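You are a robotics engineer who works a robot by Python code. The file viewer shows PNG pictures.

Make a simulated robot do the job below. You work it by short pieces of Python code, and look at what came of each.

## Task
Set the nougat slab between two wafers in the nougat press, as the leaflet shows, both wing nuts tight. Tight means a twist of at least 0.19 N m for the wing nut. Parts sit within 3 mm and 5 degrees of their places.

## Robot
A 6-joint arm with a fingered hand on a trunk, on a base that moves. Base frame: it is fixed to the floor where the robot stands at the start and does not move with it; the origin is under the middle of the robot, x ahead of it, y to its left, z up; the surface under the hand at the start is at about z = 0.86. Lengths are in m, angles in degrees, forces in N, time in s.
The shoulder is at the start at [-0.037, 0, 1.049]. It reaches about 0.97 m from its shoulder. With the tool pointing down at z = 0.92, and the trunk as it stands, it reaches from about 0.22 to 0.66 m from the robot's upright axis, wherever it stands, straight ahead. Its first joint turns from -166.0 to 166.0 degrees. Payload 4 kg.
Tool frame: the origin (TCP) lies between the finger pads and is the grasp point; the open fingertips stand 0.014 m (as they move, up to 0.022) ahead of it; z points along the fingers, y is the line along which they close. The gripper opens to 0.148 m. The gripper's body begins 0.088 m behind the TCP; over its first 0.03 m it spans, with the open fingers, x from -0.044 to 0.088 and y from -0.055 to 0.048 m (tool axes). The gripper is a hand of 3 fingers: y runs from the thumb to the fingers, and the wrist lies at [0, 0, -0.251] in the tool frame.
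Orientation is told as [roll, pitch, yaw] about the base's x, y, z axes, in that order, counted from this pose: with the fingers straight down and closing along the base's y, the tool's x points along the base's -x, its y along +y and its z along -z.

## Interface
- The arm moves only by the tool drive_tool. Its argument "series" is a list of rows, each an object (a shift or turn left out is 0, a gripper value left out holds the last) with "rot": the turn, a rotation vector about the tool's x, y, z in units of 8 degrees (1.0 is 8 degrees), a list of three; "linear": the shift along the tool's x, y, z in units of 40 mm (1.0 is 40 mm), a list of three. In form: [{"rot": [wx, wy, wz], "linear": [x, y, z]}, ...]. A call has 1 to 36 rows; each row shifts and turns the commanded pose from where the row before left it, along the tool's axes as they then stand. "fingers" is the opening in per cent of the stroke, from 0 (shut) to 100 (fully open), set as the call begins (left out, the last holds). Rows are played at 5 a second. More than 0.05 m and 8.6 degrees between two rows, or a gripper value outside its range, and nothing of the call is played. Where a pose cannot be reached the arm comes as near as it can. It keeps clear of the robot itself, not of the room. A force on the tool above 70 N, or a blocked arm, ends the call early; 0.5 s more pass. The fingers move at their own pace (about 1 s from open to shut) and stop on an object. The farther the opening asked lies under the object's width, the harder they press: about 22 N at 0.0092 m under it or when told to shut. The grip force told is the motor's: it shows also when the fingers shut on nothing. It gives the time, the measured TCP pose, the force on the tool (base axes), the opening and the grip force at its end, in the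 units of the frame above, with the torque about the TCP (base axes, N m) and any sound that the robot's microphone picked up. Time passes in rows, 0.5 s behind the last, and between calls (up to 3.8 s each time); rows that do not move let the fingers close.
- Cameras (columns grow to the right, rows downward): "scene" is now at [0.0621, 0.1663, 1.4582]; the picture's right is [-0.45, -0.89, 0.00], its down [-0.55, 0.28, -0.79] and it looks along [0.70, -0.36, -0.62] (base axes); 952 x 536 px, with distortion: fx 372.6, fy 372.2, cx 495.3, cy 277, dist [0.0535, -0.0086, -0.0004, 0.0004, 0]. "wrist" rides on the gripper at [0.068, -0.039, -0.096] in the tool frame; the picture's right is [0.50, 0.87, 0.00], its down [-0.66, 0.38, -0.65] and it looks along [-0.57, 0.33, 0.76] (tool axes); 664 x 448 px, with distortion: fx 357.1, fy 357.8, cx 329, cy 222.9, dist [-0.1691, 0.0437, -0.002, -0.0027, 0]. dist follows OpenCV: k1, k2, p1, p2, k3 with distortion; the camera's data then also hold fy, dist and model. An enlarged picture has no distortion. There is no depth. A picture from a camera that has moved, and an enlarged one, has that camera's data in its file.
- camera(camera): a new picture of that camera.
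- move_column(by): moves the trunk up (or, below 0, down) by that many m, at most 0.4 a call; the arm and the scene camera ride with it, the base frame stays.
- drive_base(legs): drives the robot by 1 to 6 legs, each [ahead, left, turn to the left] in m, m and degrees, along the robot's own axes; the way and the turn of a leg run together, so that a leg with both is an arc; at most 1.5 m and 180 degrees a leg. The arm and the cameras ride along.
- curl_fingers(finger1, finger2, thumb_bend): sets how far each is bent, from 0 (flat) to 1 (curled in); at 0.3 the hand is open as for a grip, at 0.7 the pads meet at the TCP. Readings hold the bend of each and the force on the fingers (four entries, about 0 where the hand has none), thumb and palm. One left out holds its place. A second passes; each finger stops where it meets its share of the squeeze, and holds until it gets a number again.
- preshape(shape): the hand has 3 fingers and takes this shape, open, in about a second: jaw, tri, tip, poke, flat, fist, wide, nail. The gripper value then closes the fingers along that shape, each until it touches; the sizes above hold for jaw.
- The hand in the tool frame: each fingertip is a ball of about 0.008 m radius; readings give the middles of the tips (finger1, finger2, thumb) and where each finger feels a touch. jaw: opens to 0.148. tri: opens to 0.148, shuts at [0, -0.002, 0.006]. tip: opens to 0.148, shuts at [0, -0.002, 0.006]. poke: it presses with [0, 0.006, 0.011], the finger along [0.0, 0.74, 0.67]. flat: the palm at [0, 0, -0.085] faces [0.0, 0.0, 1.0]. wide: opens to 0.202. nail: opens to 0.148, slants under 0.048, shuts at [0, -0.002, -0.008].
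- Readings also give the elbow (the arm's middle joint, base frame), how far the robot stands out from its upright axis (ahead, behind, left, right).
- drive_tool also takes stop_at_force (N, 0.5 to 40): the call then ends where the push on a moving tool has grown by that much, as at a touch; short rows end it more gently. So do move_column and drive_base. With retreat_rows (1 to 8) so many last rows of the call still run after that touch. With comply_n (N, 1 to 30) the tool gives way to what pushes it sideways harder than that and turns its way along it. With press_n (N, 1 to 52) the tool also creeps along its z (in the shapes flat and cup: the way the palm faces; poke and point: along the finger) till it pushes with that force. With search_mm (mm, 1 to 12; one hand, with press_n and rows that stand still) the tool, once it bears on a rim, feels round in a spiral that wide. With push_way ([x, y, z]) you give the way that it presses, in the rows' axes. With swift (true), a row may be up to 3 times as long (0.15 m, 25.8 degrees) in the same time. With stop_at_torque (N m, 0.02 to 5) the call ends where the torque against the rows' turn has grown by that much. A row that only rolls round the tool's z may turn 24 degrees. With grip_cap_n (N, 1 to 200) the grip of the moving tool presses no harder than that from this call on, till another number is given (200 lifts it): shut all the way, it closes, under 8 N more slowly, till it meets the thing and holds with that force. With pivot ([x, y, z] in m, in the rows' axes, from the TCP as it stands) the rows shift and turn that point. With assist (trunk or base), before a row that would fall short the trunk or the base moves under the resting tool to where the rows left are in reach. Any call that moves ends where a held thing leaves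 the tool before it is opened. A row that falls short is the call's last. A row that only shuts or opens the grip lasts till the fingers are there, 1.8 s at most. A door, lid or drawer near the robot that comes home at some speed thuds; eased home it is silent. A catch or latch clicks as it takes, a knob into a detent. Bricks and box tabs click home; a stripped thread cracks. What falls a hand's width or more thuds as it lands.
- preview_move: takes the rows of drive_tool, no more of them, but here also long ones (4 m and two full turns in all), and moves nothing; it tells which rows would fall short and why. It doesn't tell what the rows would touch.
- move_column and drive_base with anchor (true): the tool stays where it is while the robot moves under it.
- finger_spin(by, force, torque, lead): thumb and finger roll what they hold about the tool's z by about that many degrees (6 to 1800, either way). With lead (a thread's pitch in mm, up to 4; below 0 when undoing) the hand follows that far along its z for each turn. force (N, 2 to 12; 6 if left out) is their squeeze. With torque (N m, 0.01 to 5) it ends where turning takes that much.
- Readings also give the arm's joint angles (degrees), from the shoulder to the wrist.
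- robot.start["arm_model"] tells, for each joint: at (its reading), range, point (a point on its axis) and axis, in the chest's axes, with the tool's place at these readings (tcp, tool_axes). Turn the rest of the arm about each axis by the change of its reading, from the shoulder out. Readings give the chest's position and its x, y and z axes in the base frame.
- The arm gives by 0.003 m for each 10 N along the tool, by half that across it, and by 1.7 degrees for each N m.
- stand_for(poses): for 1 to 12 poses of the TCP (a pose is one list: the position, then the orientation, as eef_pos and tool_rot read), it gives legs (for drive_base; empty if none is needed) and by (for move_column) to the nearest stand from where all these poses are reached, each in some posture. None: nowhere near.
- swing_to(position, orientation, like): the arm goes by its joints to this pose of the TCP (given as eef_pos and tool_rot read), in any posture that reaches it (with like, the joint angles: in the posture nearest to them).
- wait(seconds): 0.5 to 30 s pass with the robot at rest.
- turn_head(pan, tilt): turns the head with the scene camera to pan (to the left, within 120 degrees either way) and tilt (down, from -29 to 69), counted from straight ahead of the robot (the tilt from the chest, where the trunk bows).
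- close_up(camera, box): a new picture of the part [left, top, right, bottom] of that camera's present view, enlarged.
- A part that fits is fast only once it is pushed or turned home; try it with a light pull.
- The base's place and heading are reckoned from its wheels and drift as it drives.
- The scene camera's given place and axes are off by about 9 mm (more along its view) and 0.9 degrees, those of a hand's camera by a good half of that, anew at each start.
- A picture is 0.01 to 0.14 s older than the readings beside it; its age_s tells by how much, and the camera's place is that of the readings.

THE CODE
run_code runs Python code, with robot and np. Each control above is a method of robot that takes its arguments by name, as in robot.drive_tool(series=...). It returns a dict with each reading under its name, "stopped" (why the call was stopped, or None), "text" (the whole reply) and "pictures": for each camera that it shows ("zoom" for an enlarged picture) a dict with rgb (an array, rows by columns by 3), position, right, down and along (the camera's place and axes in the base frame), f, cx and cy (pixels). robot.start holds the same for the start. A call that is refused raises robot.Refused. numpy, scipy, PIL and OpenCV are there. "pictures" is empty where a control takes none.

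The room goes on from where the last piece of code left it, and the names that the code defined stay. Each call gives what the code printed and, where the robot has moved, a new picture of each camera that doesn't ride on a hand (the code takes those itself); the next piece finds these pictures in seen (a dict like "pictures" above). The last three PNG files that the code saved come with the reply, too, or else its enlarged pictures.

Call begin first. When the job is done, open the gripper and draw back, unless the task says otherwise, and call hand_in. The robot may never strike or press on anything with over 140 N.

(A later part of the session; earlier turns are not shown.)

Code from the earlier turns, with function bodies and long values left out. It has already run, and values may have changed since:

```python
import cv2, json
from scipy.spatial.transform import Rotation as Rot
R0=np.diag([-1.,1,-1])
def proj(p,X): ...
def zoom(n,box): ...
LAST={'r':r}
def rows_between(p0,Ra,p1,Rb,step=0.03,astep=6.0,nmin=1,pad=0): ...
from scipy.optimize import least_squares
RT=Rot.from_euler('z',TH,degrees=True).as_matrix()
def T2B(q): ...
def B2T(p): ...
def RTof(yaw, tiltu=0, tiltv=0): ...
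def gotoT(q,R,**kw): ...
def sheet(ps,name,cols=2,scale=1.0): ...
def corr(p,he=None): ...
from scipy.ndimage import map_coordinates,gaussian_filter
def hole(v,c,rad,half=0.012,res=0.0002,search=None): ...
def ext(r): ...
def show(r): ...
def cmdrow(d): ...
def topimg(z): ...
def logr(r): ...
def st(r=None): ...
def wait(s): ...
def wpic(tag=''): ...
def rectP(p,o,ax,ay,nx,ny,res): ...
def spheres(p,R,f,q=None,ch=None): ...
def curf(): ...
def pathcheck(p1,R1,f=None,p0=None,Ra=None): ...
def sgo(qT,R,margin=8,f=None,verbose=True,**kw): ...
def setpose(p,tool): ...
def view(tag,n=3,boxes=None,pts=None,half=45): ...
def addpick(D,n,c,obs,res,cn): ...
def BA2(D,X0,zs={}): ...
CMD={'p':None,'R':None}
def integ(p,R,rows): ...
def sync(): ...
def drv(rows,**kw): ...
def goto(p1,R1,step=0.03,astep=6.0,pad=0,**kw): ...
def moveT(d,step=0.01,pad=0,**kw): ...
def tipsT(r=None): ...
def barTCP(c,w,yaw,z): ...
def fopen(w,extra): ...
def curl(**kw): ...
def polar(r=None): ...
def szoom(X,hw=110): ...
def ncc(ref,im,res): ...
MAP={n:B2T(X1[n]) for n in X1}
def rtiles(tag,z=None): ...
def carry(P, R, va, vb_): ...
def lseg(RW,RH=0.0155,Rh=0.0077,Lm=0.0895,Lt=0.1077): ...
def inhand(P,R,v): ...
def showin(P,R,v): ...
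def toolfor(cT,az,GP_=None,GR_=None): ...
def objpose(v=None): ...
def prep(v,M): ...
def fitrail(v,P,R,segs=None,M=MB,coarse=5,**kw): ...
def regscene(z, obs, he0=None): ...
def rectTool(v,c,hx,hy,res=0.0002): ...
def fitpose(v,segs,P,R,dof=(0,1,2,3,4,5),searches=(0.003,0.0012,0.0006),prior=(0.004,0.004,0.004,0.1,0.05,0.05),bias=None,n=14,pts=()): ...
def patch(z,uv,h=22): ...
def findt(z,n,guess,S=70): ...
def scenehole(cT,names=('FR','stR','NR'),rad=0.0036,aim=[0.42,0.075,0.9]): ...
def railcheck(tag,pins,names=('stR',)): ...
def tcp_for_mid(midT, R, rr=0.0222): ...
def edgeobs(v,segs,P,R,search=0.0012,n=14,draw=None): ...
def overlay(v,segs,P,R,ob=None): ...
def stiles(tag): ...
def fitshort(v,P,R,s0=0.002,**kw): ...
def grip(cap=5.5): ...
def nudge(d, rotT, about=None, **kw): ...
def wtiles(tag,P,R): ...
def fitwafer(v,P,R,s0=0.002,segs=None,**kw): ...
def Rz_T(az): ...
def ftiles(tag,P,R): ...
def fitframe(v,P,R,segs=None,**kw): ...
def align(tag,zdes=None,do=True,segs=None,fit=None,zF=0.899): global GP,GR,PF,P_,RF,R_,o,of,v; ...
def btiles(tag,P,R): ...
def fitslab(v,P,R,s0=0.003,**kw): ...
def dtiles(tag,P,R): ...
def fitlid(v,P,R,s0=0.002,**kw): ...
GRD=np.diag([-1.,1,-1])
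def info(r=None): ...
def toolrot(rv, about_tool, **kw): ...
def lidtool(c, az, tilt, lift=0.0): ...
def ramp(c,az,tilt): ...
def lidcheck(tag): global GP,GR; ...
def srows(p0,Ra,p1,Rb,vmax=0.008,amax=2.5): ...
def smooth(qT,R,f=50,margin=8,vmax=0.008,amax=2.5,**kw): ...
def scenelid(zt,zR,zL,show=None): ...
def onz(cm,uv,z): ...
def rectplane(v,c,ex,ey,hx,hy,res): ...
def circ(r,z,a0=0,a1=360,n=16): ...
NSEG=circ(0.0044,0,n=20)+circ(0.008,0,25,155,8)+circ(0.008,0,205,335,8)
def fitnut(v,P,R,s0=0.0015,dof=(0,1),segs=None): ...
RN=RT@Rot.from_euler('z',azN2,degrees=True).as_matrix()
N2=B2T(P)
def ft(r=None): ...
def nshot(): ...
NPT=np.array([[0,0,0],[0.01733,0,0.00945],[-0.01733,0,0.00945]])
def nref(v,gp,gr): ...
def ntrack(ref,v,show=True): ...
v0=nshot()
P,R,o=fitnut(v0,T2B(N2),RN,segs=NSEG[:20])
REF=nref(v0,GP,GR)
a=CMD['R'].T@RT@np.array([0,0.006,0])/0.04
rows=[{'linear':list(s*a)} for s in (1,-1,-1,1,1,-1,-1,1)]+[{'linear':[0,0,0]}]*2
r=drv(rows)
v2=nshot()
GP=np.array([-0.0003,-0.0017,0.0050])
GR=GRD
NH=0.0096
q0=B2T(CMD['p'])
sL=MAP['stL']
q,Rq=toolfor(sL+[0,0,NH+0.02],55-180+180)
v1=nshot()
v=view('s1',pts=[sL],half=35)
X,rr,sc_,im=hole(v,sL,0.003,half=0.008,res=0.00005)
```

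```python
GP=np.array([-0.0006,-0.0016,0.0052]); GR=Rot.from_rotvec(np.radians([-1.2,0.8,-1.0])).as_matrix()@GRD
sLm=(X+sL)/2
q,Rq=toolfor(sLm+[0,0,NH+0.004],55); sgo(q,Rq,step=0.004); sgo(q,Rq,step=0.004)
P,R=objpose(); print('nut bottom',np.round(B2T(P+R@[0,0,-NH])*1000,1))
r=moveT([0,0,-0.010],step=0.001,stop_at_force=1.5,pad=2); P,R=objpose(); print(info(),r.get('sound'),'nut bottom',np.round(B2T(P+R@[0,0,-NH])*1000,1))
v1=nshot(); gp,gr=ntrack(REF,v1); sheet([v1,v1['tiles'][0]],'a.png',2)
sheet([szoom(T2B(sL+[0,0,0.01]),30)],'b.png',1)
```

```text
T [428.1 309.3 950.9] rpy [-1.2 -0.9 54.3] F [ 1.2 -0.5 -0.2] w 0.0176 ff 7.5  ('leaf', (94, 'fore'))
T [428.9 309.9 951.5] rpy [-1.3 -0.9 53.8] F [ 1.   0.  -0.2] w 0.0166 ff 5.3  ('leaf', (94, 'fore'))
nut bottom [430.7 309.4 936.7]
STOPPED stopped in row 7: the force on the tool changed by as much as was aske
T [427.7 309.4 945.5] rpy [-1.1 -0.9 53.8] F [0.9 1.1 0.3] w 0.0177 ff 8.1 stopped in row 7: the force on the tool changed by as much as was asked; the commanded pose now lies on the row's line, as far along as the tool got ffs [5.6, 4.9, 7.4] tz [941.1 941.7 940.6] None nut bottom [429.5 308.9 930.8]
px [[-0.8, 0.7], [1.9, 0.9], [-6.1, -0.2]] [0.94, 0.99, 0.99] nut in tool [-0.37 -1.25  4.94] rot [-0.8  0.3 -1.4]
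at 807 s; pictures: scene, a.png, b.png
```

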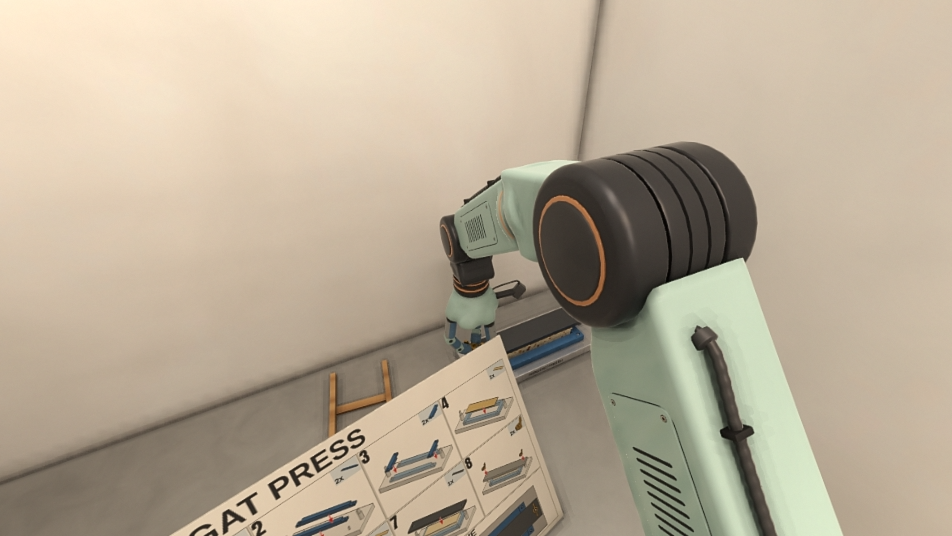

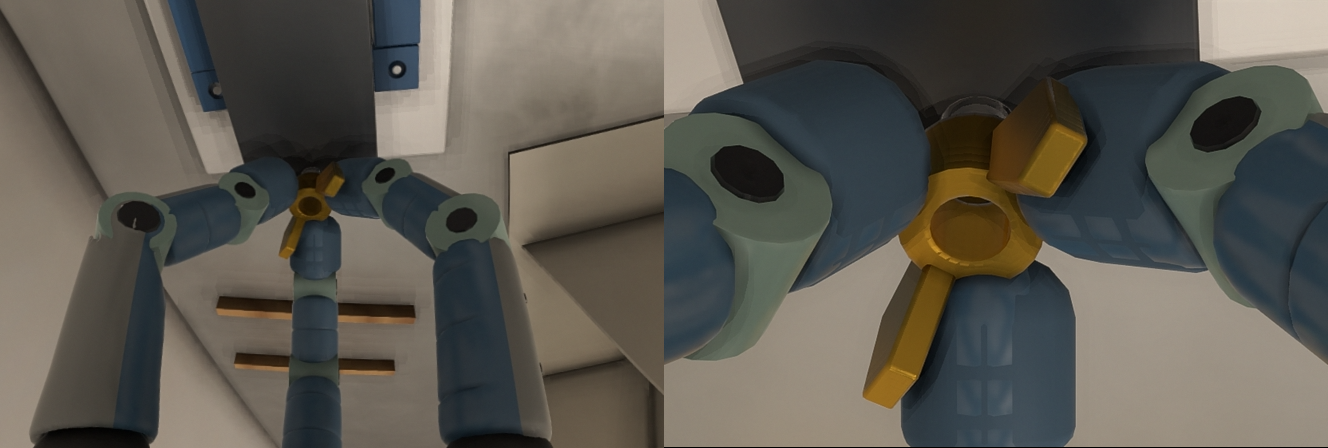

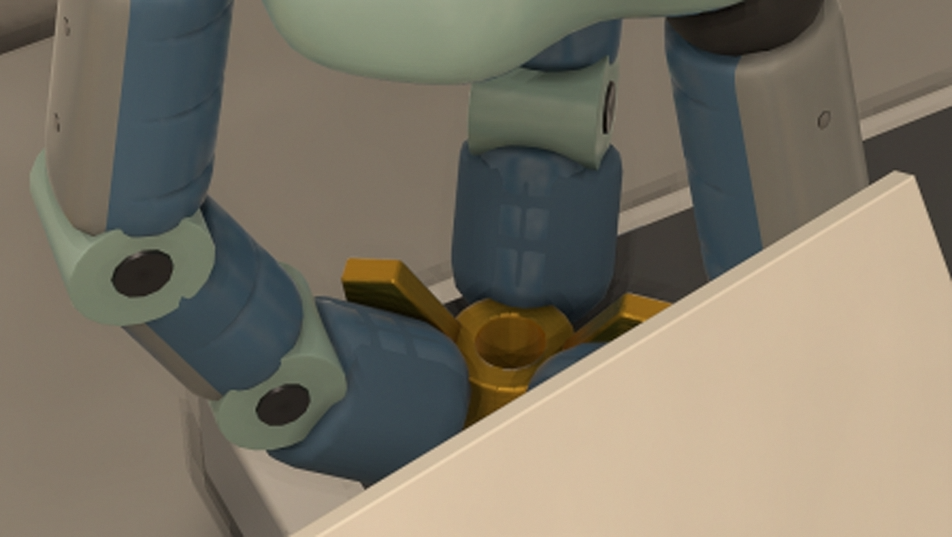

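```python
GP,GR=np.array([-0.0003,-0.0013,0.0049]),Rot.from_rotvec(np.radians([-0.5,0.2,-1.2])).as_matrix()@GRD
Z=[{'linear':[0,0,0]}]
def mf(r): return np.round(np.array(r.get('mean force') or r['ft_force'])@RT,2)
def nb():
    P,R=objpose(); return np.round(B2T(P+R@[0,0,-NH])*1000,1)
q,Rq=toolfor(np.r_[sLm[:2],0.9298+NH],55); r=gotoT(q,Rq,step=0.001,astep=0.4,pad=4); print(info(),mf(r),nb())
for d in ([0.0012,0,0],[-0.0024,0,0],[0.0012,0.0012,0],[0,-0.0024,0],[0,0.0012,0]):
    r=moveT(d,step=0.001,pad=4); print(d,mf(r),nb()); ntrack(REF,nshot())
```

```text
T [429.4 309.8 944.5] rpy [-0.8 -0.4 53.8] F [-1.  -0.  -0.1] w 0.0176 ff 7.9  ffs [6.0, 5.0, 7.3] tz [940.2 940.6 939.6] [-0.26  0.93  0.31] [430.7 309.2 930.1]
[0.0012, 0, 0] [-0.99  0.67 -0.28] [431.4 310.2 929.8]
px [[1.4, -0.0], [2.2, -1.9], [-5.0, 2.0]] [0.94, 1.0, 1.0] nut in tool [-0.35 -1.    5.2 ] rot [-1.5  1.3 -1.1]
[-0.0024, 0, 0] [ 0.27  0.25 -0.42] [430.2 309.3 930.4]
px [[0.6, 1.6], [1.3, -0.7], [-1.3, 3.8]] [0.95, 0.99, 0.99] nut in tool [-0.81 -0.87  5.53] rot [-0.3  0.6 -0.2]
[0.0012, 0.0012, 0] [ 0.04 -0.09 -0.58] [430.3 311.2 930. ]
px [[0.2, 0.4], [1.3, -1.1], [-4.1, 3.0]] [0.94, 0.99, 0.99] nut in tool [-0.38 -1.13  5.07] rot [-0.7  1.1 -0.8]
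[0, -0.0024, 0] [-1.05  2.44 -0.94] [430.5 309.3 930.6]
px [[1.1, 3.0], [1.1, 0.9], [-7.0, 2.1]] [0.94, 0.99, 1.0] nut in tool [-0.75 -0.82  5.24] rot [-2.7  0.5 -1.3]
[0, 0.0012, 0] [-0.07  0.03  0.13] [430.8 310.2 929.6]
px [[0.3, 1.2], [2.1, -0.8], [-4.7, 4.2]] [0.94, 0.99, 0.99] nut in tool [-0.63 -0.99  5.31] rot [-0.6  1.3 -1. ]
at 815 s; pictures: scene, 1468_zoom.png, 1471_zoom.png, 1474_zoom.png
```

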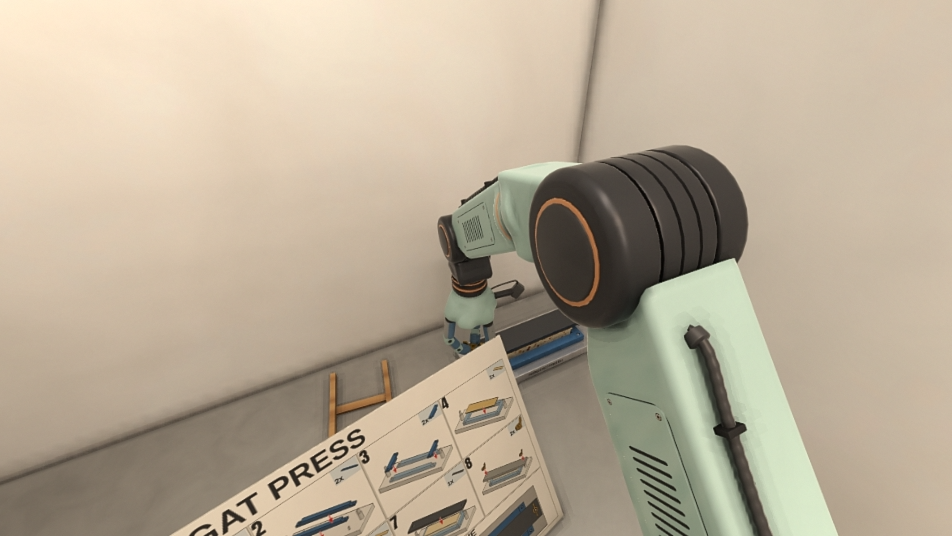

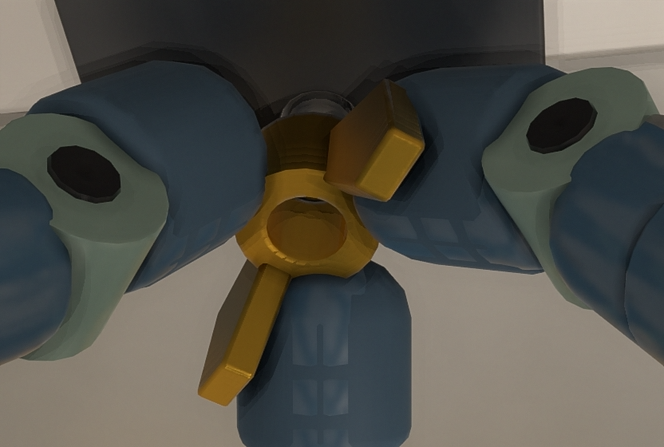

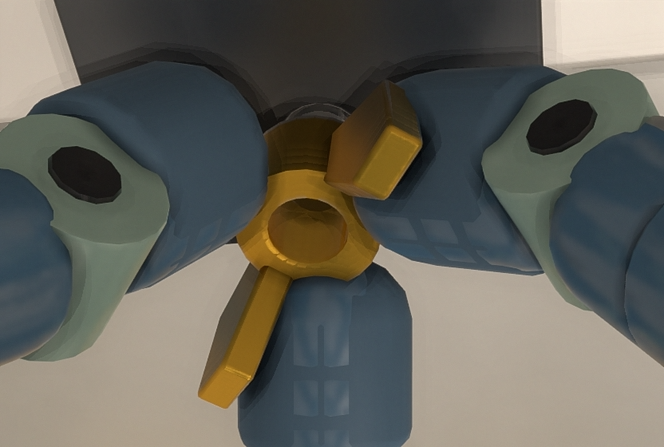

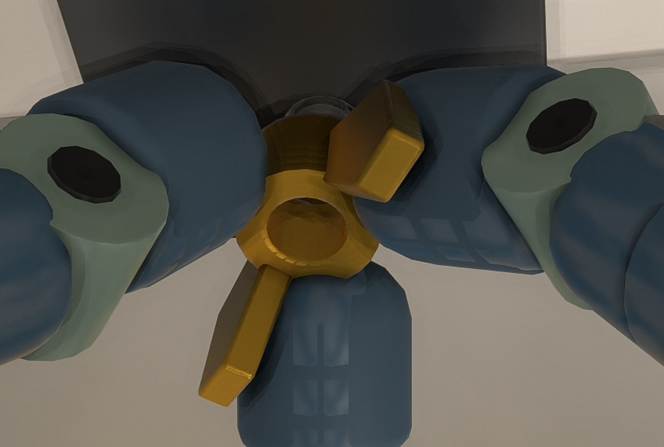

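```python
moveT([-0.0003,0.0002,0],step=0.001)
for i in range(6):
    r=moveT([0,0,-0.0008],step=0.001,pad=4); print(mf(r),nb(),r.get('sound'),[r['finger forces'][i] for i in (0,1,4)]); ntrack(REF,nshot())
    if mf(r)[2]>1.2: break
```

```text
[-0.54 -0.08 -0.19] [430.5 310.2 929.1] None [6.5, 4.7, 7.4]
px [[0.2, 1.5], [1.9, -0.4], [-4.8, 4.1]] [0.95, 1.0, 0.99] nut in tool [-0.67 -0.98  5.31] rot [-0.7  1.1 -1. ]
[-0.22 -0.08 -0.39] [430.5 310.2 929.1] None [6.5, 4.7, 7.3]
px [[0.2, 1.6], [2.5, -0.5], [-4.7, 4.1]] [0.95, 0.99, 0.99] nut in tool [-0.82 -0.9   5.52] rot [-0.5  1.1 -1. ]
[-0.17  0.84  0.01] [430.6 309.3 928.5] None [6.6, 5.1, 7.3]
px [[0.2, 2.4], [2.7, -0.3], [-4.6, 4.4]] [0.95, 0.99, 0.99] nut in tool [-1.15 -0.74  5.86] rot [-0.6  0.8 -1. ]
[-0.47  1.43 -0.81] [430.5 310.3 927. ] None [6.7, 5.1, 7.1]
px [[0.7, 2.7], [4.8, 0.5], [-2.2, 4.6]] [0.94, 0.99, 0.98] nut in tool [-1.23 -0.64  5.97] rot [ 0.5  0.5 -1. ]
[-0.15  0.64 -0.12] [430.5 310.2 927. ] None [6.6, 4.9, 7.4]
px [[0.3, 2.5], [4.8, 0.1], [-2.2, 3.9]] [0.94, 0.99, 0.98] nut in tool [-1.49 -0.57  6.33] rot [ 0.6  0.2 -0.9]
[-1.21 -0.89  1.99] [430.1 310.6 926.1] None [7.5, 4.8, 7.8]
px [[-0.4, 0.8], [4.3, -0.6], [-2.1, 1.8]] [0.94, 0.99, 0.99] nut in tool [-1.11 -0.85  6.04] rot [ 1.   0.1 -0.9]
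at 822 s; pictures: scene, 1488_zoom.png, 1491_zoom.png, 1494_zoom.png
```

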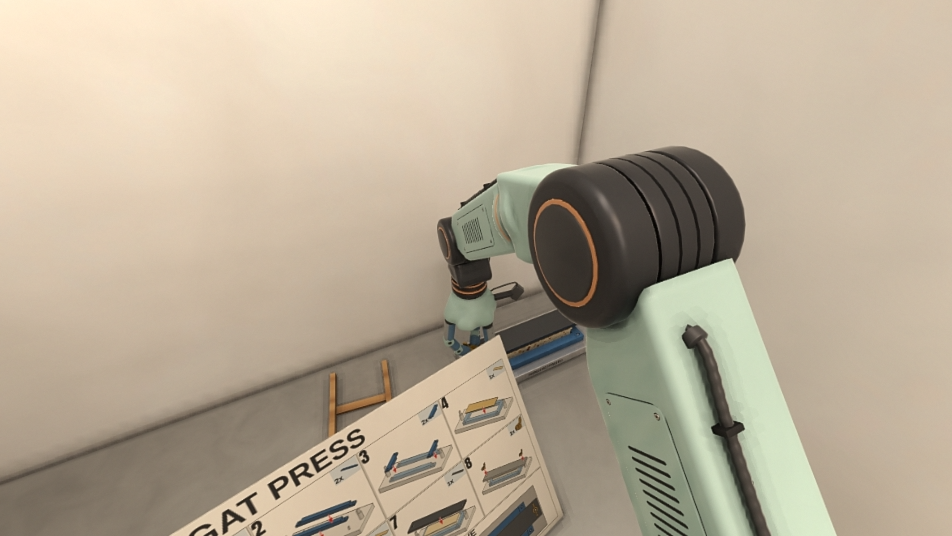

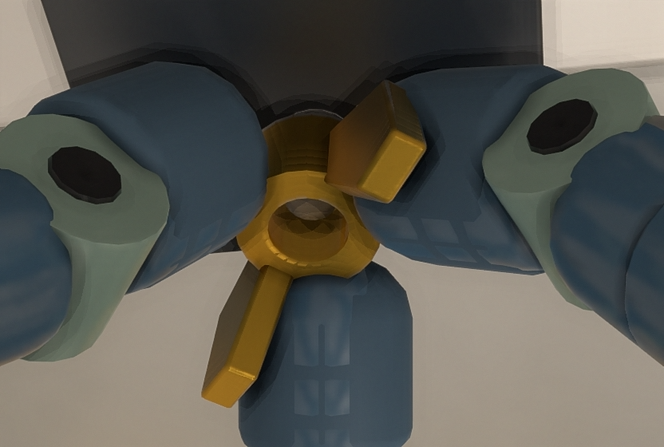

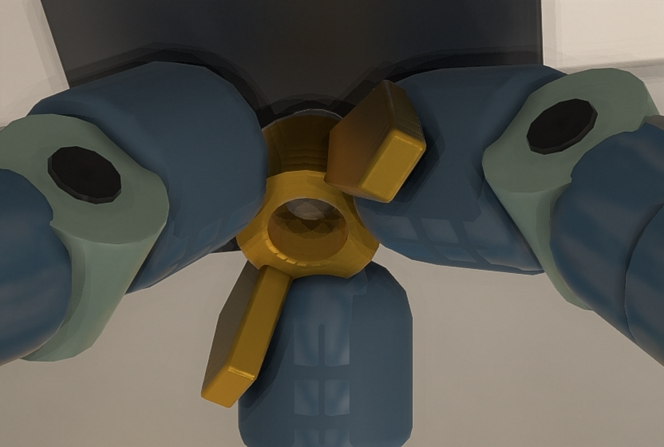

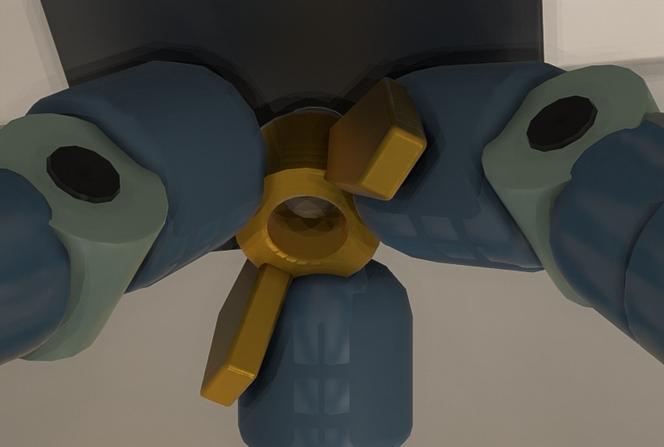

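```python
print([k for k in LAST['r'].keys()])
def yawT(R=None):
    R=CMD['R'] if R is None else R; M=RT.T@R@R0; return np.degrees(np.arctan2(M[1,0],M[0,0]))
def tq(r,axisT):
    # torque about the vertical through the stud (on the tool)
    F=np.array(r.get('mean force') or r['ft_force']); T=np.array(r['torque']); p,_=st(r); d=p-T2B(axisT); return (T+np.cross(d,F))[2]
def spin(base,axisT,th0,th1,pitch=0.00125,da=8.0,off=(0,0,0),**kw):
    p0,Ra=base; a=T2B(axisT); n=int(np.ceil(abs(th1-th0)/da)); rows=[]; cur=(CMD['p'],CMD['R'])
    for th in np.linspace(th0,th1,n+1)[1:]:
        dR=Rot.from_euler('z',-th,degrees=True).as_matrix(); k=(a+dR@(p0-a)+[0,0,-pitch*th/360]+RT@np.array(off,float),dR@Ra)
        rows+=rows_between(*cur,*k,step=0.02,astep=8.5); cur=k
    assert len(rows)<=33
    return drv(rows+Z*3,**kw)
AX=np.array([0.4302,0.3101,0.93]); base=(CMD['p'].copy(),CMD['R'].copy()); th=0
for t1 in (30,90):
    r=spin(base,AX,th,t1,da=6,stop_at_torque=0.12); th=t1; print(th,info(),mf(r),nb(),'tz %.3f'%tq(r,AX),r.get('sound')); ntrack(REF,nshot())
    if r['stopped']: break
```

```text
['stopped', 'text', 'time_s', 'eef_pos', 'tool_rot', 'ft_force', 'mean force', 'torque', 'width', 'finger_force', 'shape', 'bend', 'finger forces', 'fingertips', 'touch', 'joint angles', 'elbow', "joints allow a turn about the tool's z of", 'trunk travel left (down, up)', 'robot x, y, heading', 'stands out', 'chest position', 'chest axes', 'head pan, tilt', 'pictures']
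30 T [429.2 311.5 940.4] rpy [-0.6  0.1 24. ] F [ 1.  -0.6  3.6] w 0.0173 ff 7.9  ffs [6.0, 5.7, 7.8] tz [935.7 936.  935.1] [0.59 0.15 2.93] [430.  310.4 925.9] tz -0.001 None
px [[-4.7, 2.9], [4.0, 4.0], [-11.2, 2.8]] [0.93, 0.98, 0.99] nut in tool [-1.07 -1.37  5.26] rot [ 1.3  0.4 -2.6]
90 T [431.  310.9 940.4] rpy [ -1.2  -0.3 -36. ] F [ 1.3 -2.1  2.9] w 0.0174 ff 8.2  ffs [5.3, 6.8, 7.5] tz [935.6 935.8 935.4] [2.08 0.14 3.1 ] [430.4 309.4 926. ] tz 0.009 None
px [[-4.1, 8.7], [1.1, 7.7], [-9.9, 11.0]] [0.91, 0.99, 0.99] nut in tool [-1.58 -1.01  5.02] rot [ 0.2  0.7 -1.7]
at 827 s; pictures: scene, 1498_zoom.png, 1501_zoom.png
```

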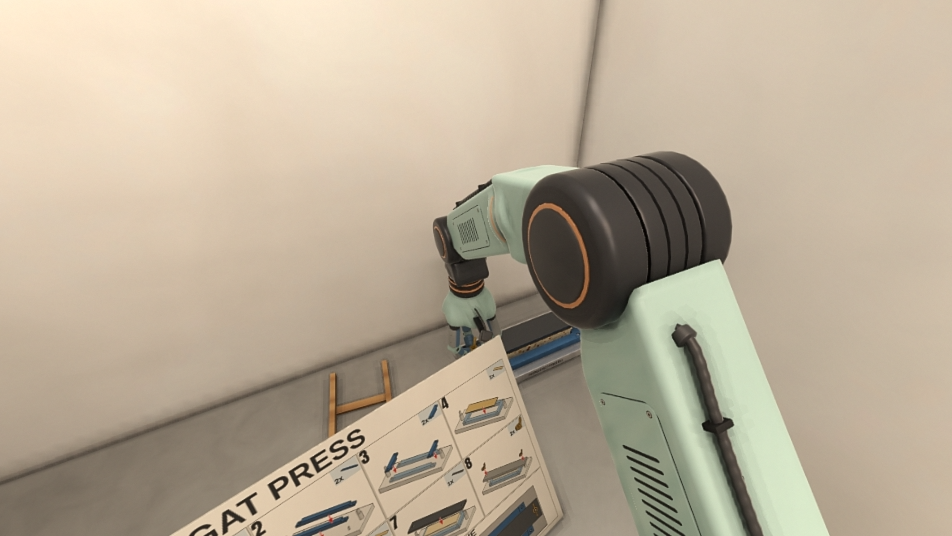

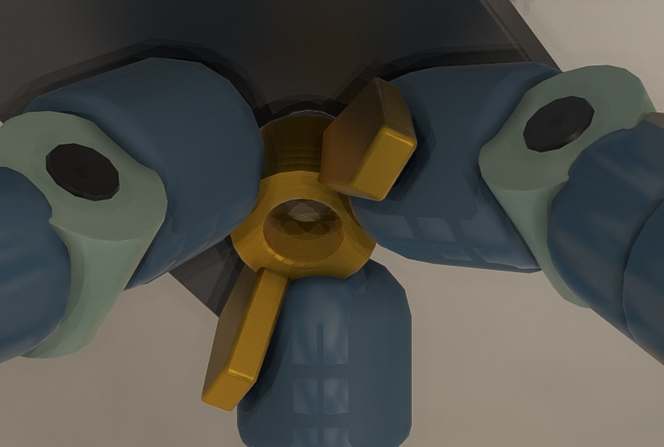

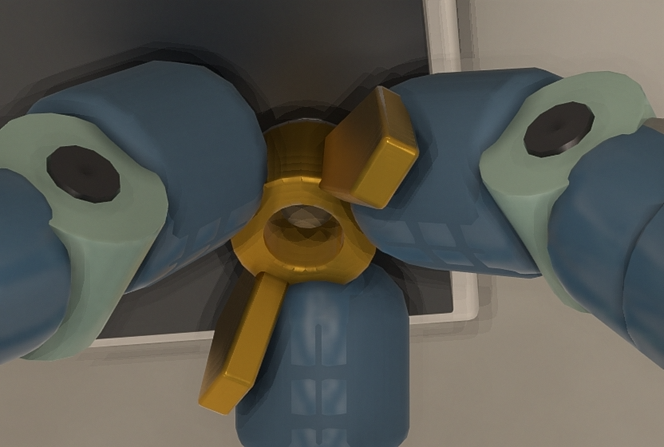

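```python
off=np.zeros(3)
for t1 in (145,200,250,298):
    F=mf(LAST['r']); off[:2]+=np.clip(F[:2]*0.0002,-0.0005,0.0005); off[2]+=np.clip((F[2]-2.5)*0.00015,-0.0004,0.0004)
    r=spin(base,AX,th,t1,da=7,off=off,stop_at_torque=0.12); th=t1; print(th,info(),mf(r),nb(),'tz %.3f'%tq(r,AX),r.get('sound'),np.round(off*1000,1)); ntrack(REF,nshot())
    if r['stopped']: break
print(r["joints allow a turn about the tool's z of"])
```

```text
145 T [431.4 309.5 940.6] rpy [ -0.9  -0.4 -91. ] F [ 3.2 -0.5  0. ] w 0.0178 ff 7.4  ffs [5.0, 6.3, 5.1] tz [936.1 935.  935.5] [ 2.46 -1.44  0.97] [429.9 309.1 926.1] tz 0.010 None [0.4 0.  0.1]
px [[0.1, 9.0], [9.6, 7.7], [-6.0, 9.3]] [0.91, 0.99, 0.98] nut in tool [-2.15 -0.23  6.13] rot [ 1.3  0.  -2.5]
200 T [431.4 307.9 939.9] rpy [  -1.    -0.5 -145.8] F [-0.2 -0.4  1.9] w 0.0180 ff 8.7  ffs [4.8, 6.9, 7.3] tz [935.6 935.  934.9] [-0.21 -0.77  1.91] [430.2 308.9 925.5] tz 0.049 None [ 0.9 -0.3 -0.1]
px [[-5.6, 8.5], [2.8, 7.5], [-13.1, 9.7]] [0.92, 0.98, 0.98] nut in tool [-2.09 -0.97  5.66] rot [ 0.8  0.4 -2.4]
250 T [430.7 307.7 940.6] rpy [ -0.8  -0.4 163.9] F [-3.1 -1.3  1.3] w 0.0174 ff 7.4  ffs [4.1, 7.0, 5.6] tz [936.  936.  935.5] [-2.73 -1.33  1.45] [430.7 309.1 926.1] tz 0.053 None [ 0.9 -0.4 -0.2]
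px [[-6.0, 12.3], [6.0, 10.5], [-12.1, 13.0]] [0.86, 0.99, 0.97] nut in tool [-3.25 -0.44  6.62] rot [ 2.3 -0.3 -2.6]
298 T [429.5 308.1 940.7] rpy [ -0.4  -0.3 115.6] F [-2.7  0.4 -0.9] w 0.0171 ff 6.3  ffs [3.3, 6.7, 5.0] tz [936.  936.1 935.5] [-3.    0.53  0.02] [430.6 309.  926.2] tz 0.034 None [ 0.4 -0.7 -0.4]
px [[-2.8, 11.3], [9.2, 10.4], [-9.8, 12.0]] [0.85, 0.99, 0.93] nut in tool [-2.57 -0.37  6.1 ] rot [ 2.   0.1 -3. ]
[20.0, -320.0]
at 837 s; pictures: scene, 1508_zoom.png, 1511_zoom.png, 1514_zoom.png
```

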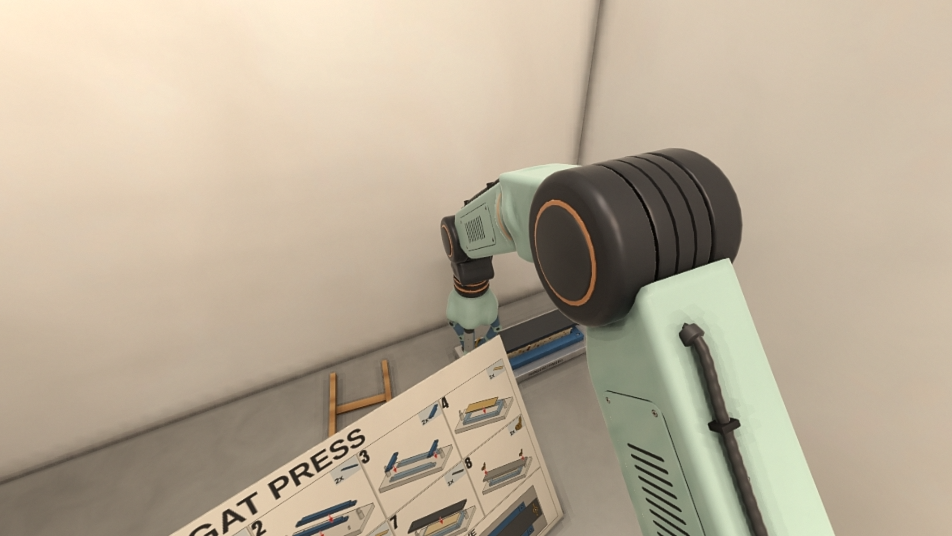

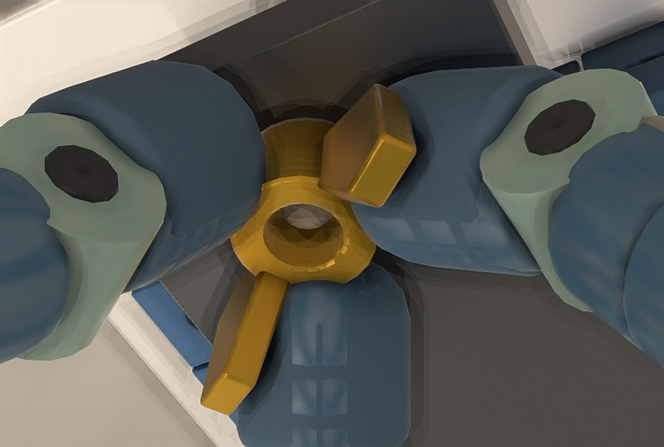

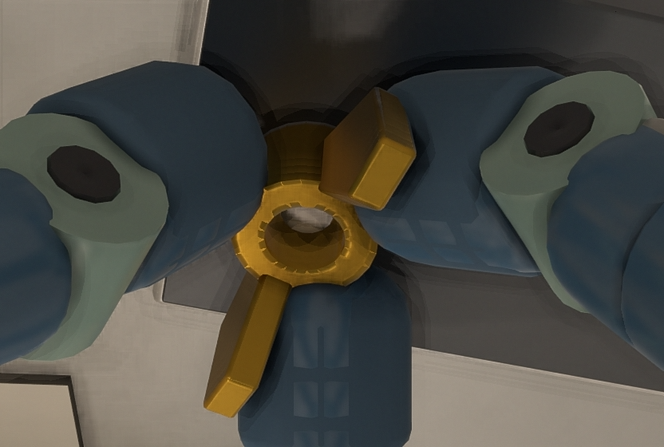

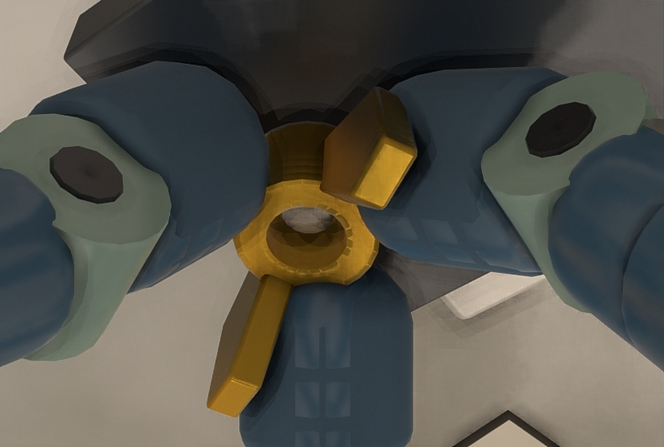

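```python
r=moveT([-0.0006,0,0.0015],step=0.001,pad=4); print(mf(r),nb()); ntrack(REF,nshot())
r=moveT([0,0,-0.0012],step=0.001,pad=4); print(mf(r),nb())
r=drv(Z*3,fingers=22); print(info(),r.get('sound'))
r=moveT([0,0,0.022],step=0.006,pad=2); print(info())
def nutpose(tag,cT,az,z0=None,show=True):
    # hub-top pose of a nut on a stud whose axis is known: fit x,y,z from the bore and hub circles, wings' azimuth from colour
    v=view(tag,pts=[cT],half=50); Rn=RT@Rot.from_euler('z',az,degrees=True).as_matrix()
    P,R,o=fitnut(v,T2B(cT),Rn,s0=0.0015,dof=(0,1,2)); return v,P,R,o
v,P,R,o=nutpose('s2',np.r_[AX[:2],0.9345],yawT()); print(B2T(P)*1000,np.std(o['res']))
sheet([v,overlay(v,NSEG,P,R)[0]],'a.png',2); sheet([szoom(T2B(sL+[0,0,0.01]),30)],'b.png',1)
```

```text
[-1.24  0.83 -0.46] [429.8 309.1 926. ]
px [[-4.5, 9.1], [6.3, 9.0], [-10.9, 9.8]] [0.85, 0.99, 0.94] nut in tool [-2.11 -0.81  5.69] rot [ 1.9  0.2 -2.8]
[-1.24  0.09 -0.49] [429.8 308.7 926. ]
T [429.1 307.8 939.5] rpy [ -0.4  -0.2 115.9] F [-0.1  0.3 -0.3] w 0.0320 ff 0.0  ffs [0.0, 0.0, 0.1] tz [935.1 933.7 933.8] None
T [428.9 308.1 961.5] rpy [ -0.4  -0.3 116. ] F [-0.4  0.1  0. ] w 0.0320 ff 0.0  ffs [0.0, 0.1, 0.0] tz [957.  955.7 955.8]
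[429.4655 309.5327 935.9568] 0.017994721543464827
at 843 s; pictures: scene, a.png, b.png
```

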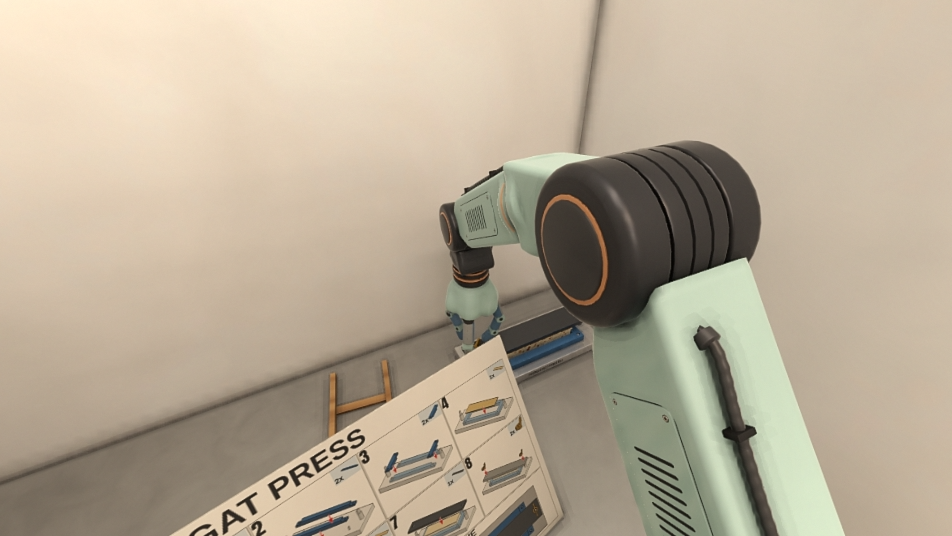

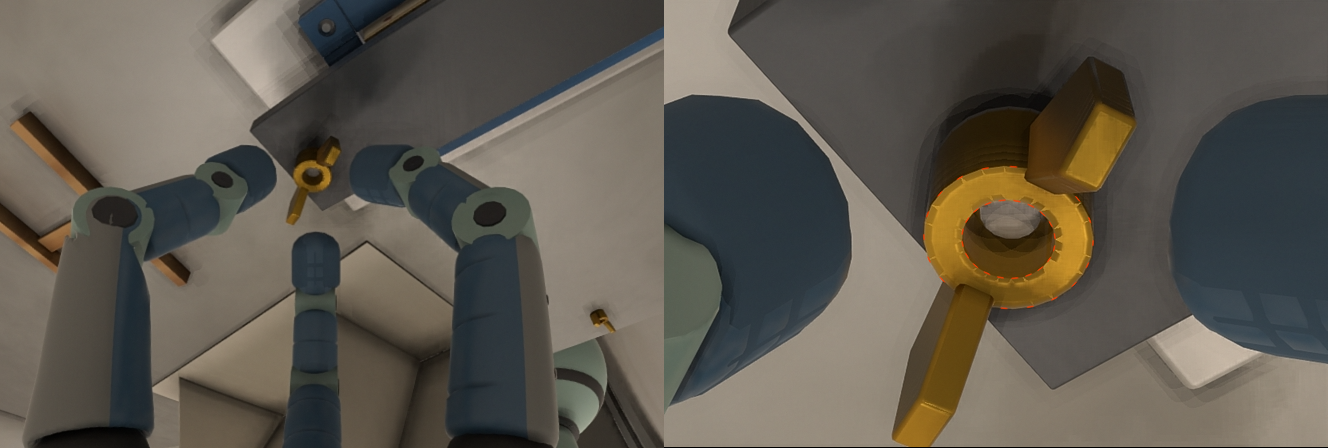

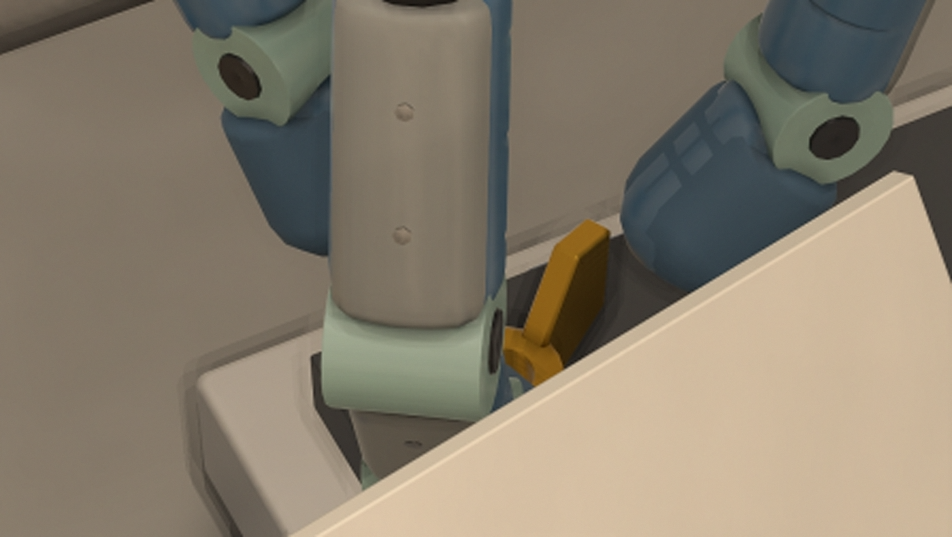

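```python
WV=np.array([[x,y,z] for x,z in ((7,-8.6),(18.6,-3.2),(20.6,8.9),(14.1,10),(6.5,0.3)) for y in (-1.75,1.75)])*1e-3
HV=np.array([[0.008*np.cos(a),0.008*np.sin(a),z] for a in np.linspace(0,2*np.pi,24,endpoint=False) for z in (0,-NH)])
def nutmask(t,P,az,shape):
    Rn=RT@Rot.from_euler('z',az,degrees=True).as_matrix(); m=np.zeros(shape,np.uint8)
    for X in (WV,WV*[-1,1,1],HV):
        uv=proj(t,P+X@Rn.T); cv2.fillConvexPoly(m,cv2.convexHull(np.round(uv*8).astype(np.int32)),1,cv2.LINE_8,3)
    return m
def wingaz(v,P,az0=None,rng=90):
    t=corr(v['tiles'][0]); im=v['tiles'][0]['rgb'].astype(float); s=im.sum(2)+1
    brass=((im[...,0]-im[...,2])/s>0.2); fing=(im[...,2]>im[...,0]*1.05)|(im[...,1]>im[...,0]*1.02)
    def sc(az):
        m=nutmask(t,P,az,brass.shape)>0; return ((m&brass).sum()-0.5*(m&~brass&~fing).sum())/brass.sum()
    a0=0 if az0 is None else az0; A=np.arange(a0-rng,a0+rng+1,3.0); a=A[np.argmax([sc(x) for x in A])]; A=np.arange(a-3,a+3.01,0.25); S=np.array([sc(x) for x in A]); k=np.argmax(np.convolve(S,np.ones(3)/3,'same')); return A[k],S[k]
def studdepth(v,P):
    # depth of the stud's flat top below the hub's top: best match of a 3 mm circle on the axis, seen through the bore
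    t=corr(v['tiles'][0]); g=cv2.GaussianBlur(v['tiles'][0]['rgb'][...,2].astype(np.float32),(0,0),1.0); A=np.linspace(0,2*np.pi,90,endpoint=False); C=np.c_[np.cos(A),np.sin(A),0*A]
    bore=np.round(proj(t,P+C*0.0042)).astype(np.float32).reshape(-1,1,2); D=np.arange(-0.002,0.0065,0.00005); S=[]
    for d in D:
        a=proj(t,P+C*0.0028-[0,0,d]); b=proj(t,P+C*0.0032-[0,0,d]); ok=np.array([d<0 or cv2.pointPolygonTest(bore,(float(x),float(y)),False)>0 for x,y in b])
        S.append(((map_coordinates(g,[a[:,1],a[:,0]],order=1)-map_coordinates(g,[b[:,1],b[:,0]],order=1))[ok]).sum()/90)
    k=int(np.argmax(S)); return D[k],S[k]
def nutlook(tag,axT,zt,az0=None,rng=90,name='a.png'):
    v,P,R,o=nutpose(tag,np.r_[axT[:2],zt],az0 if az0 is not None else 0); az,s=wingaz(v,P,az0,rng); d,s2=studdepth(v,P)
    t=corr(v['tiles'][0]); im=v['tiles'][0]['rgb'].copy(); cs,_=cv2.findContours(nutmask(t,P,az,im.shape[:2]),cv2.RETR_EXTERNAL,cv2.CHAIN_APPROX_NONE); cv2.drawContours(im,cs,-1,(0,255,0),1)
    A=np.linspace(0,2*np.pi,40); 
    for x,y in proj(t,P+np.c_[np.cos(A),np.sin(A),0*A]*0.003-[0,0,d]): im[int(round(y)),int(round(x))]=(255,0,0)
    sheet([v['tiles'][0],im],name,2); print(tag,'hub top',np.round(B2T(P)*1000,2),'rms %.3f'%np.std(o['res']),'az %.1f (%.2f)'%(az,s),'stud depth %.2f (%.1f)'%(d*1000,s2)); return B2T(P),az,d
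c,azw,d=nutlook('s3',AX,0.9355,116,20)
```

```text
s3 hub top [429.47 309.53 935.95] rms 0.016 az 117.2 (0.92) stud depth 4.70 (28.7)
at 843 s; pictures: a.png
```

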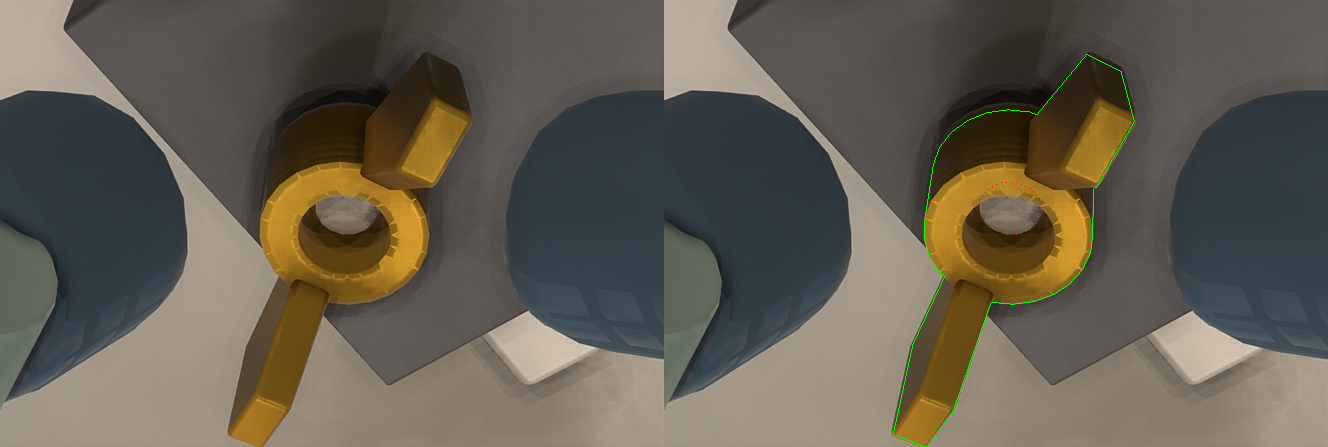

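```python
def oddoff(psi,azw):
    # table-frame vector from the nut axis to the TCP: 1.2 mm away from the finger that bears on the hub
    az=np.array([psi+30,psi+150,psi-90]); k=np.argmax(np.abs(np.sin(np.radians(az-azw)))); a=np.radians(az[k]); return -0.0012*np.array([np.cos(a),np.sin(a),0])
def stroke(axT,zt,azw,hi,lo,fo=24,fc=12,tqs=0.10,maxturn=None,release=True,chunk=100,margin=8):
    psi=azw+60*np.floor((hi-azw)/60); tot=psi-lo if maxturn is None else min(maxturn,psi-lo)
    q=np.r_[axT[:2],zt+0.006]+oddoff(psi,azw); up=np.array([0,0,0.021])
    y=yawT.cur
    while abs(y-psi)>1:
        y=y+np.clip(psi-y,-150,150); sgo(q+up,RTof(y),f=fo,step=0.01,astep=8,verbose=False,pad=0,margin=margin)
    yawT.cur=psi
    sgo(q+up*0.6,RTof(psi),f=fo,step=0.005,verbose=False,margin=margin)
    sgo(q,RTof(psi),step=0.003,stop_at_force=2.5,verbose=False,margin=margin)
    for f in (fc+5,fc+2.5,fc): r=drv(Z,fingers=f,grip_cap_n=8)
    print('grip',info())
    base=(T2B(q),RTof(psi)); th=0; off=np.zeros(3); ax=np.r_[axT[:2],zt]; hit=False
    for t1 in np.linspace(0,tot,int(np.ceil(tot/chunk))+1)[1:]:
        F=mf(LAST['r']); off+=np.clip((F-[0,0,0.5])*0.00015,-0.0004,0.0004)*(th>0)
        r=spin(base,ax,th,t1,da=7,off=off,stop_at_torque=tqs); ynow=yawT(st()[1]); th=t1+((psi-t1-ynow+180)%360-180 if r['stopped'] else 0); yawT.cur=psi-th
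        print('%.0f'%th,mf(r),'tz %.3f'%tq(r,ax),[r['finger forces'][i] for i in (0,1,4)],r.get('sound'),(r['stopped'] or '')[:80])
        if r['stopped']: hit=True; break
    if release:
        drv(Z*2,fingers=fo); moveT([0,0,0.021],step=0.006,pad=2)
    return azw-th,hit,th
yawT.cur=-244
AX=np.array([0.4300,0.3094,0.93])
az1,hit,th=stroke(AX,0.9365,117.2,66,-243)
c,azw,d=nutlook('s4',AX,0.935,az1,20)
```

```text
grip T [431.3 309.9 942.6] rpy [-0.3  0.2 56.9] F [ 0.4  0.2 -0.7] w 0.0191 ff 4.3  ffs [2.2, 1.8, 1.6] tz [938.  937.4 937.7]
75 [ 0.02  0.35 -0.12] tz 0.031 [1.4, 0.8, 0.6] None 
150 [ 0.14 -0.25  0.04] tz -0.010 [1.1, 0.1, 0.8] None 
225 [-0.87  0.07 -0.07] tz 0.001 [0.5, 0.1, 1.1] None 
300 [-0.13  1.15  0.15] tz 0.041 [0.4, 0.1, 1.0] None 
s4 hub top [429.75 309.92 935.89] rms 0.028 az -182.0 (0.94) stud depth 3.70 (41.6)
at 871 s; pictures: scene, a.png
```

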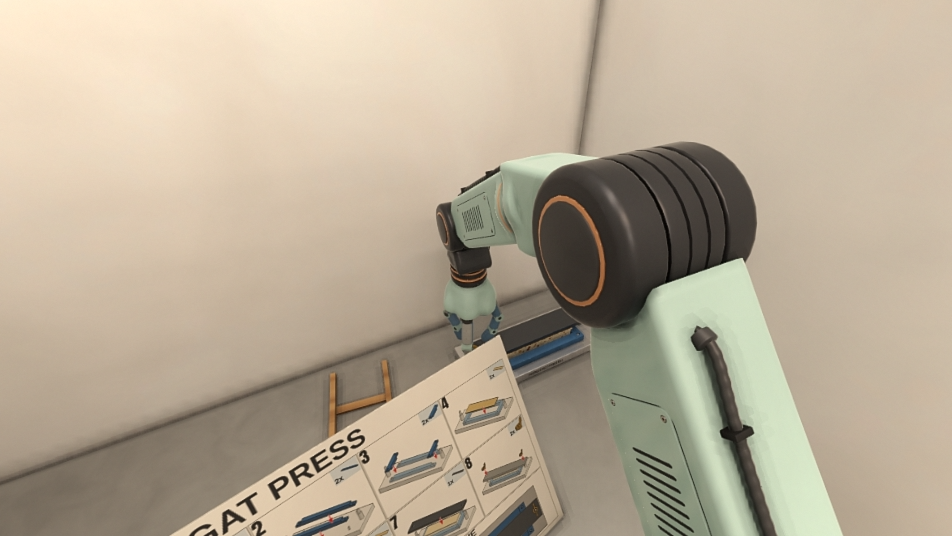

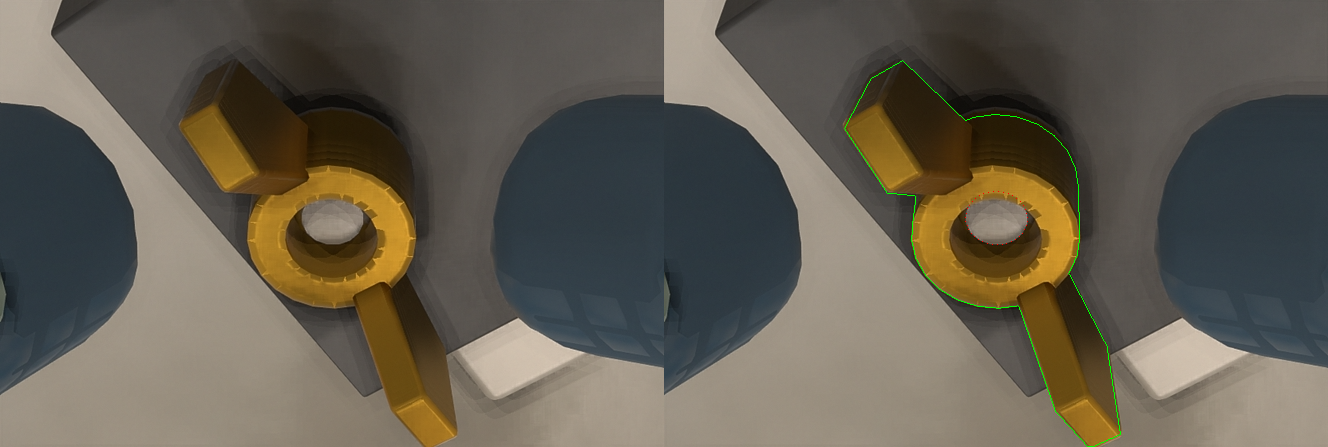

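```python
for k in range(3):
    zt=0.9322+d
    az1,hit,th=stroke(AX,max(zt,0.9345),azw,66,-243)
    c,azw,d=nutlook('s5',AX,zt-0.001,az1,20)
    if hit: break
```

```text
grip T [429.8 307.1 942.1] rpy [ 0.  -0.1 57.9] F [-0.3  0.2  0.5] w 0.0165 ff 0.0  ffs [0.2, 0.2, 0.0] tz [935.8 936.  936.2]
75 [-0.75  0.18  0.32] tz -0.000 [0.8, 0.3, 0.0] None 
150 [-0.36  0.95 -0.64] tz 0.030 [1.1, 0.1, 0.0] None 
226 [ 0.74  1.03 -0.06] tz 0.030 [1.1, 0.1, 0.0] None 
301 [ 1.86 -1.08 -0.19] tz 0.029 [1.4, 0.1, 0.4] None 
s5 hub top [429.54 309.51 934.03] rms 0.027 az -482.0 (0.93) stud depth 2.65 (57.6)
grip T [429.1 311.  940.8] rpy [-0.1 -0.  57.7] F [ 1.1 -1.6  0.3] w 0.0193 ff 6.3  ffs [3.7, 2.8, 6.2] tz [937.  937.9 936. ]
75 [-0.08  0.65  0.73] tz -0.010 [0.3, 1.5, 1.6] None 
150 [0.72 0.58 0.04] tz 0.040 [0.0, 1.2, 0.8] None 
226 [ 1.15 -0.85  0.1 ] tz -0.010 [0.1, 1.4, 0.6] None 
301 [ 0.11 -0.5   0.41] tz 0.011 [0.1, 1.1, 1.0] None 
s5 hub top [429.56 309.82 932.96] rms 0.019 az -774.8 (0.87) stud depth 1.55 (86.8)
grip T [431.2 310.4 940.6] rpy [-0.1 -0.  65.2] F [1.2 0.8 1. ] w 0.0184 ff 3.0  ffs [2.9, 1.8, 2.3] tz [936.5 937.2 936.2]
77 [ 0.81 -0.18  0.2 ] tz 0.021 [0.3, 0.0, 0.8] None 
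154 [-0.07 -1.44  0.61] tz 0.001 [0.1, 0.2, 1.1] None 
211 [-0.07 -0.39  0.5 ] tz 0.011 [0.2, 0.1, 0.2] None stopped in row 11: the held thing left the tool; the commanded pose is now the m
s5 hub top [430.37 308.55 932.52] rms 0.036 az -983.8 (0.89) stud depth 0.90 (92.4)
at 953 s; pictures: scene, a.png
```

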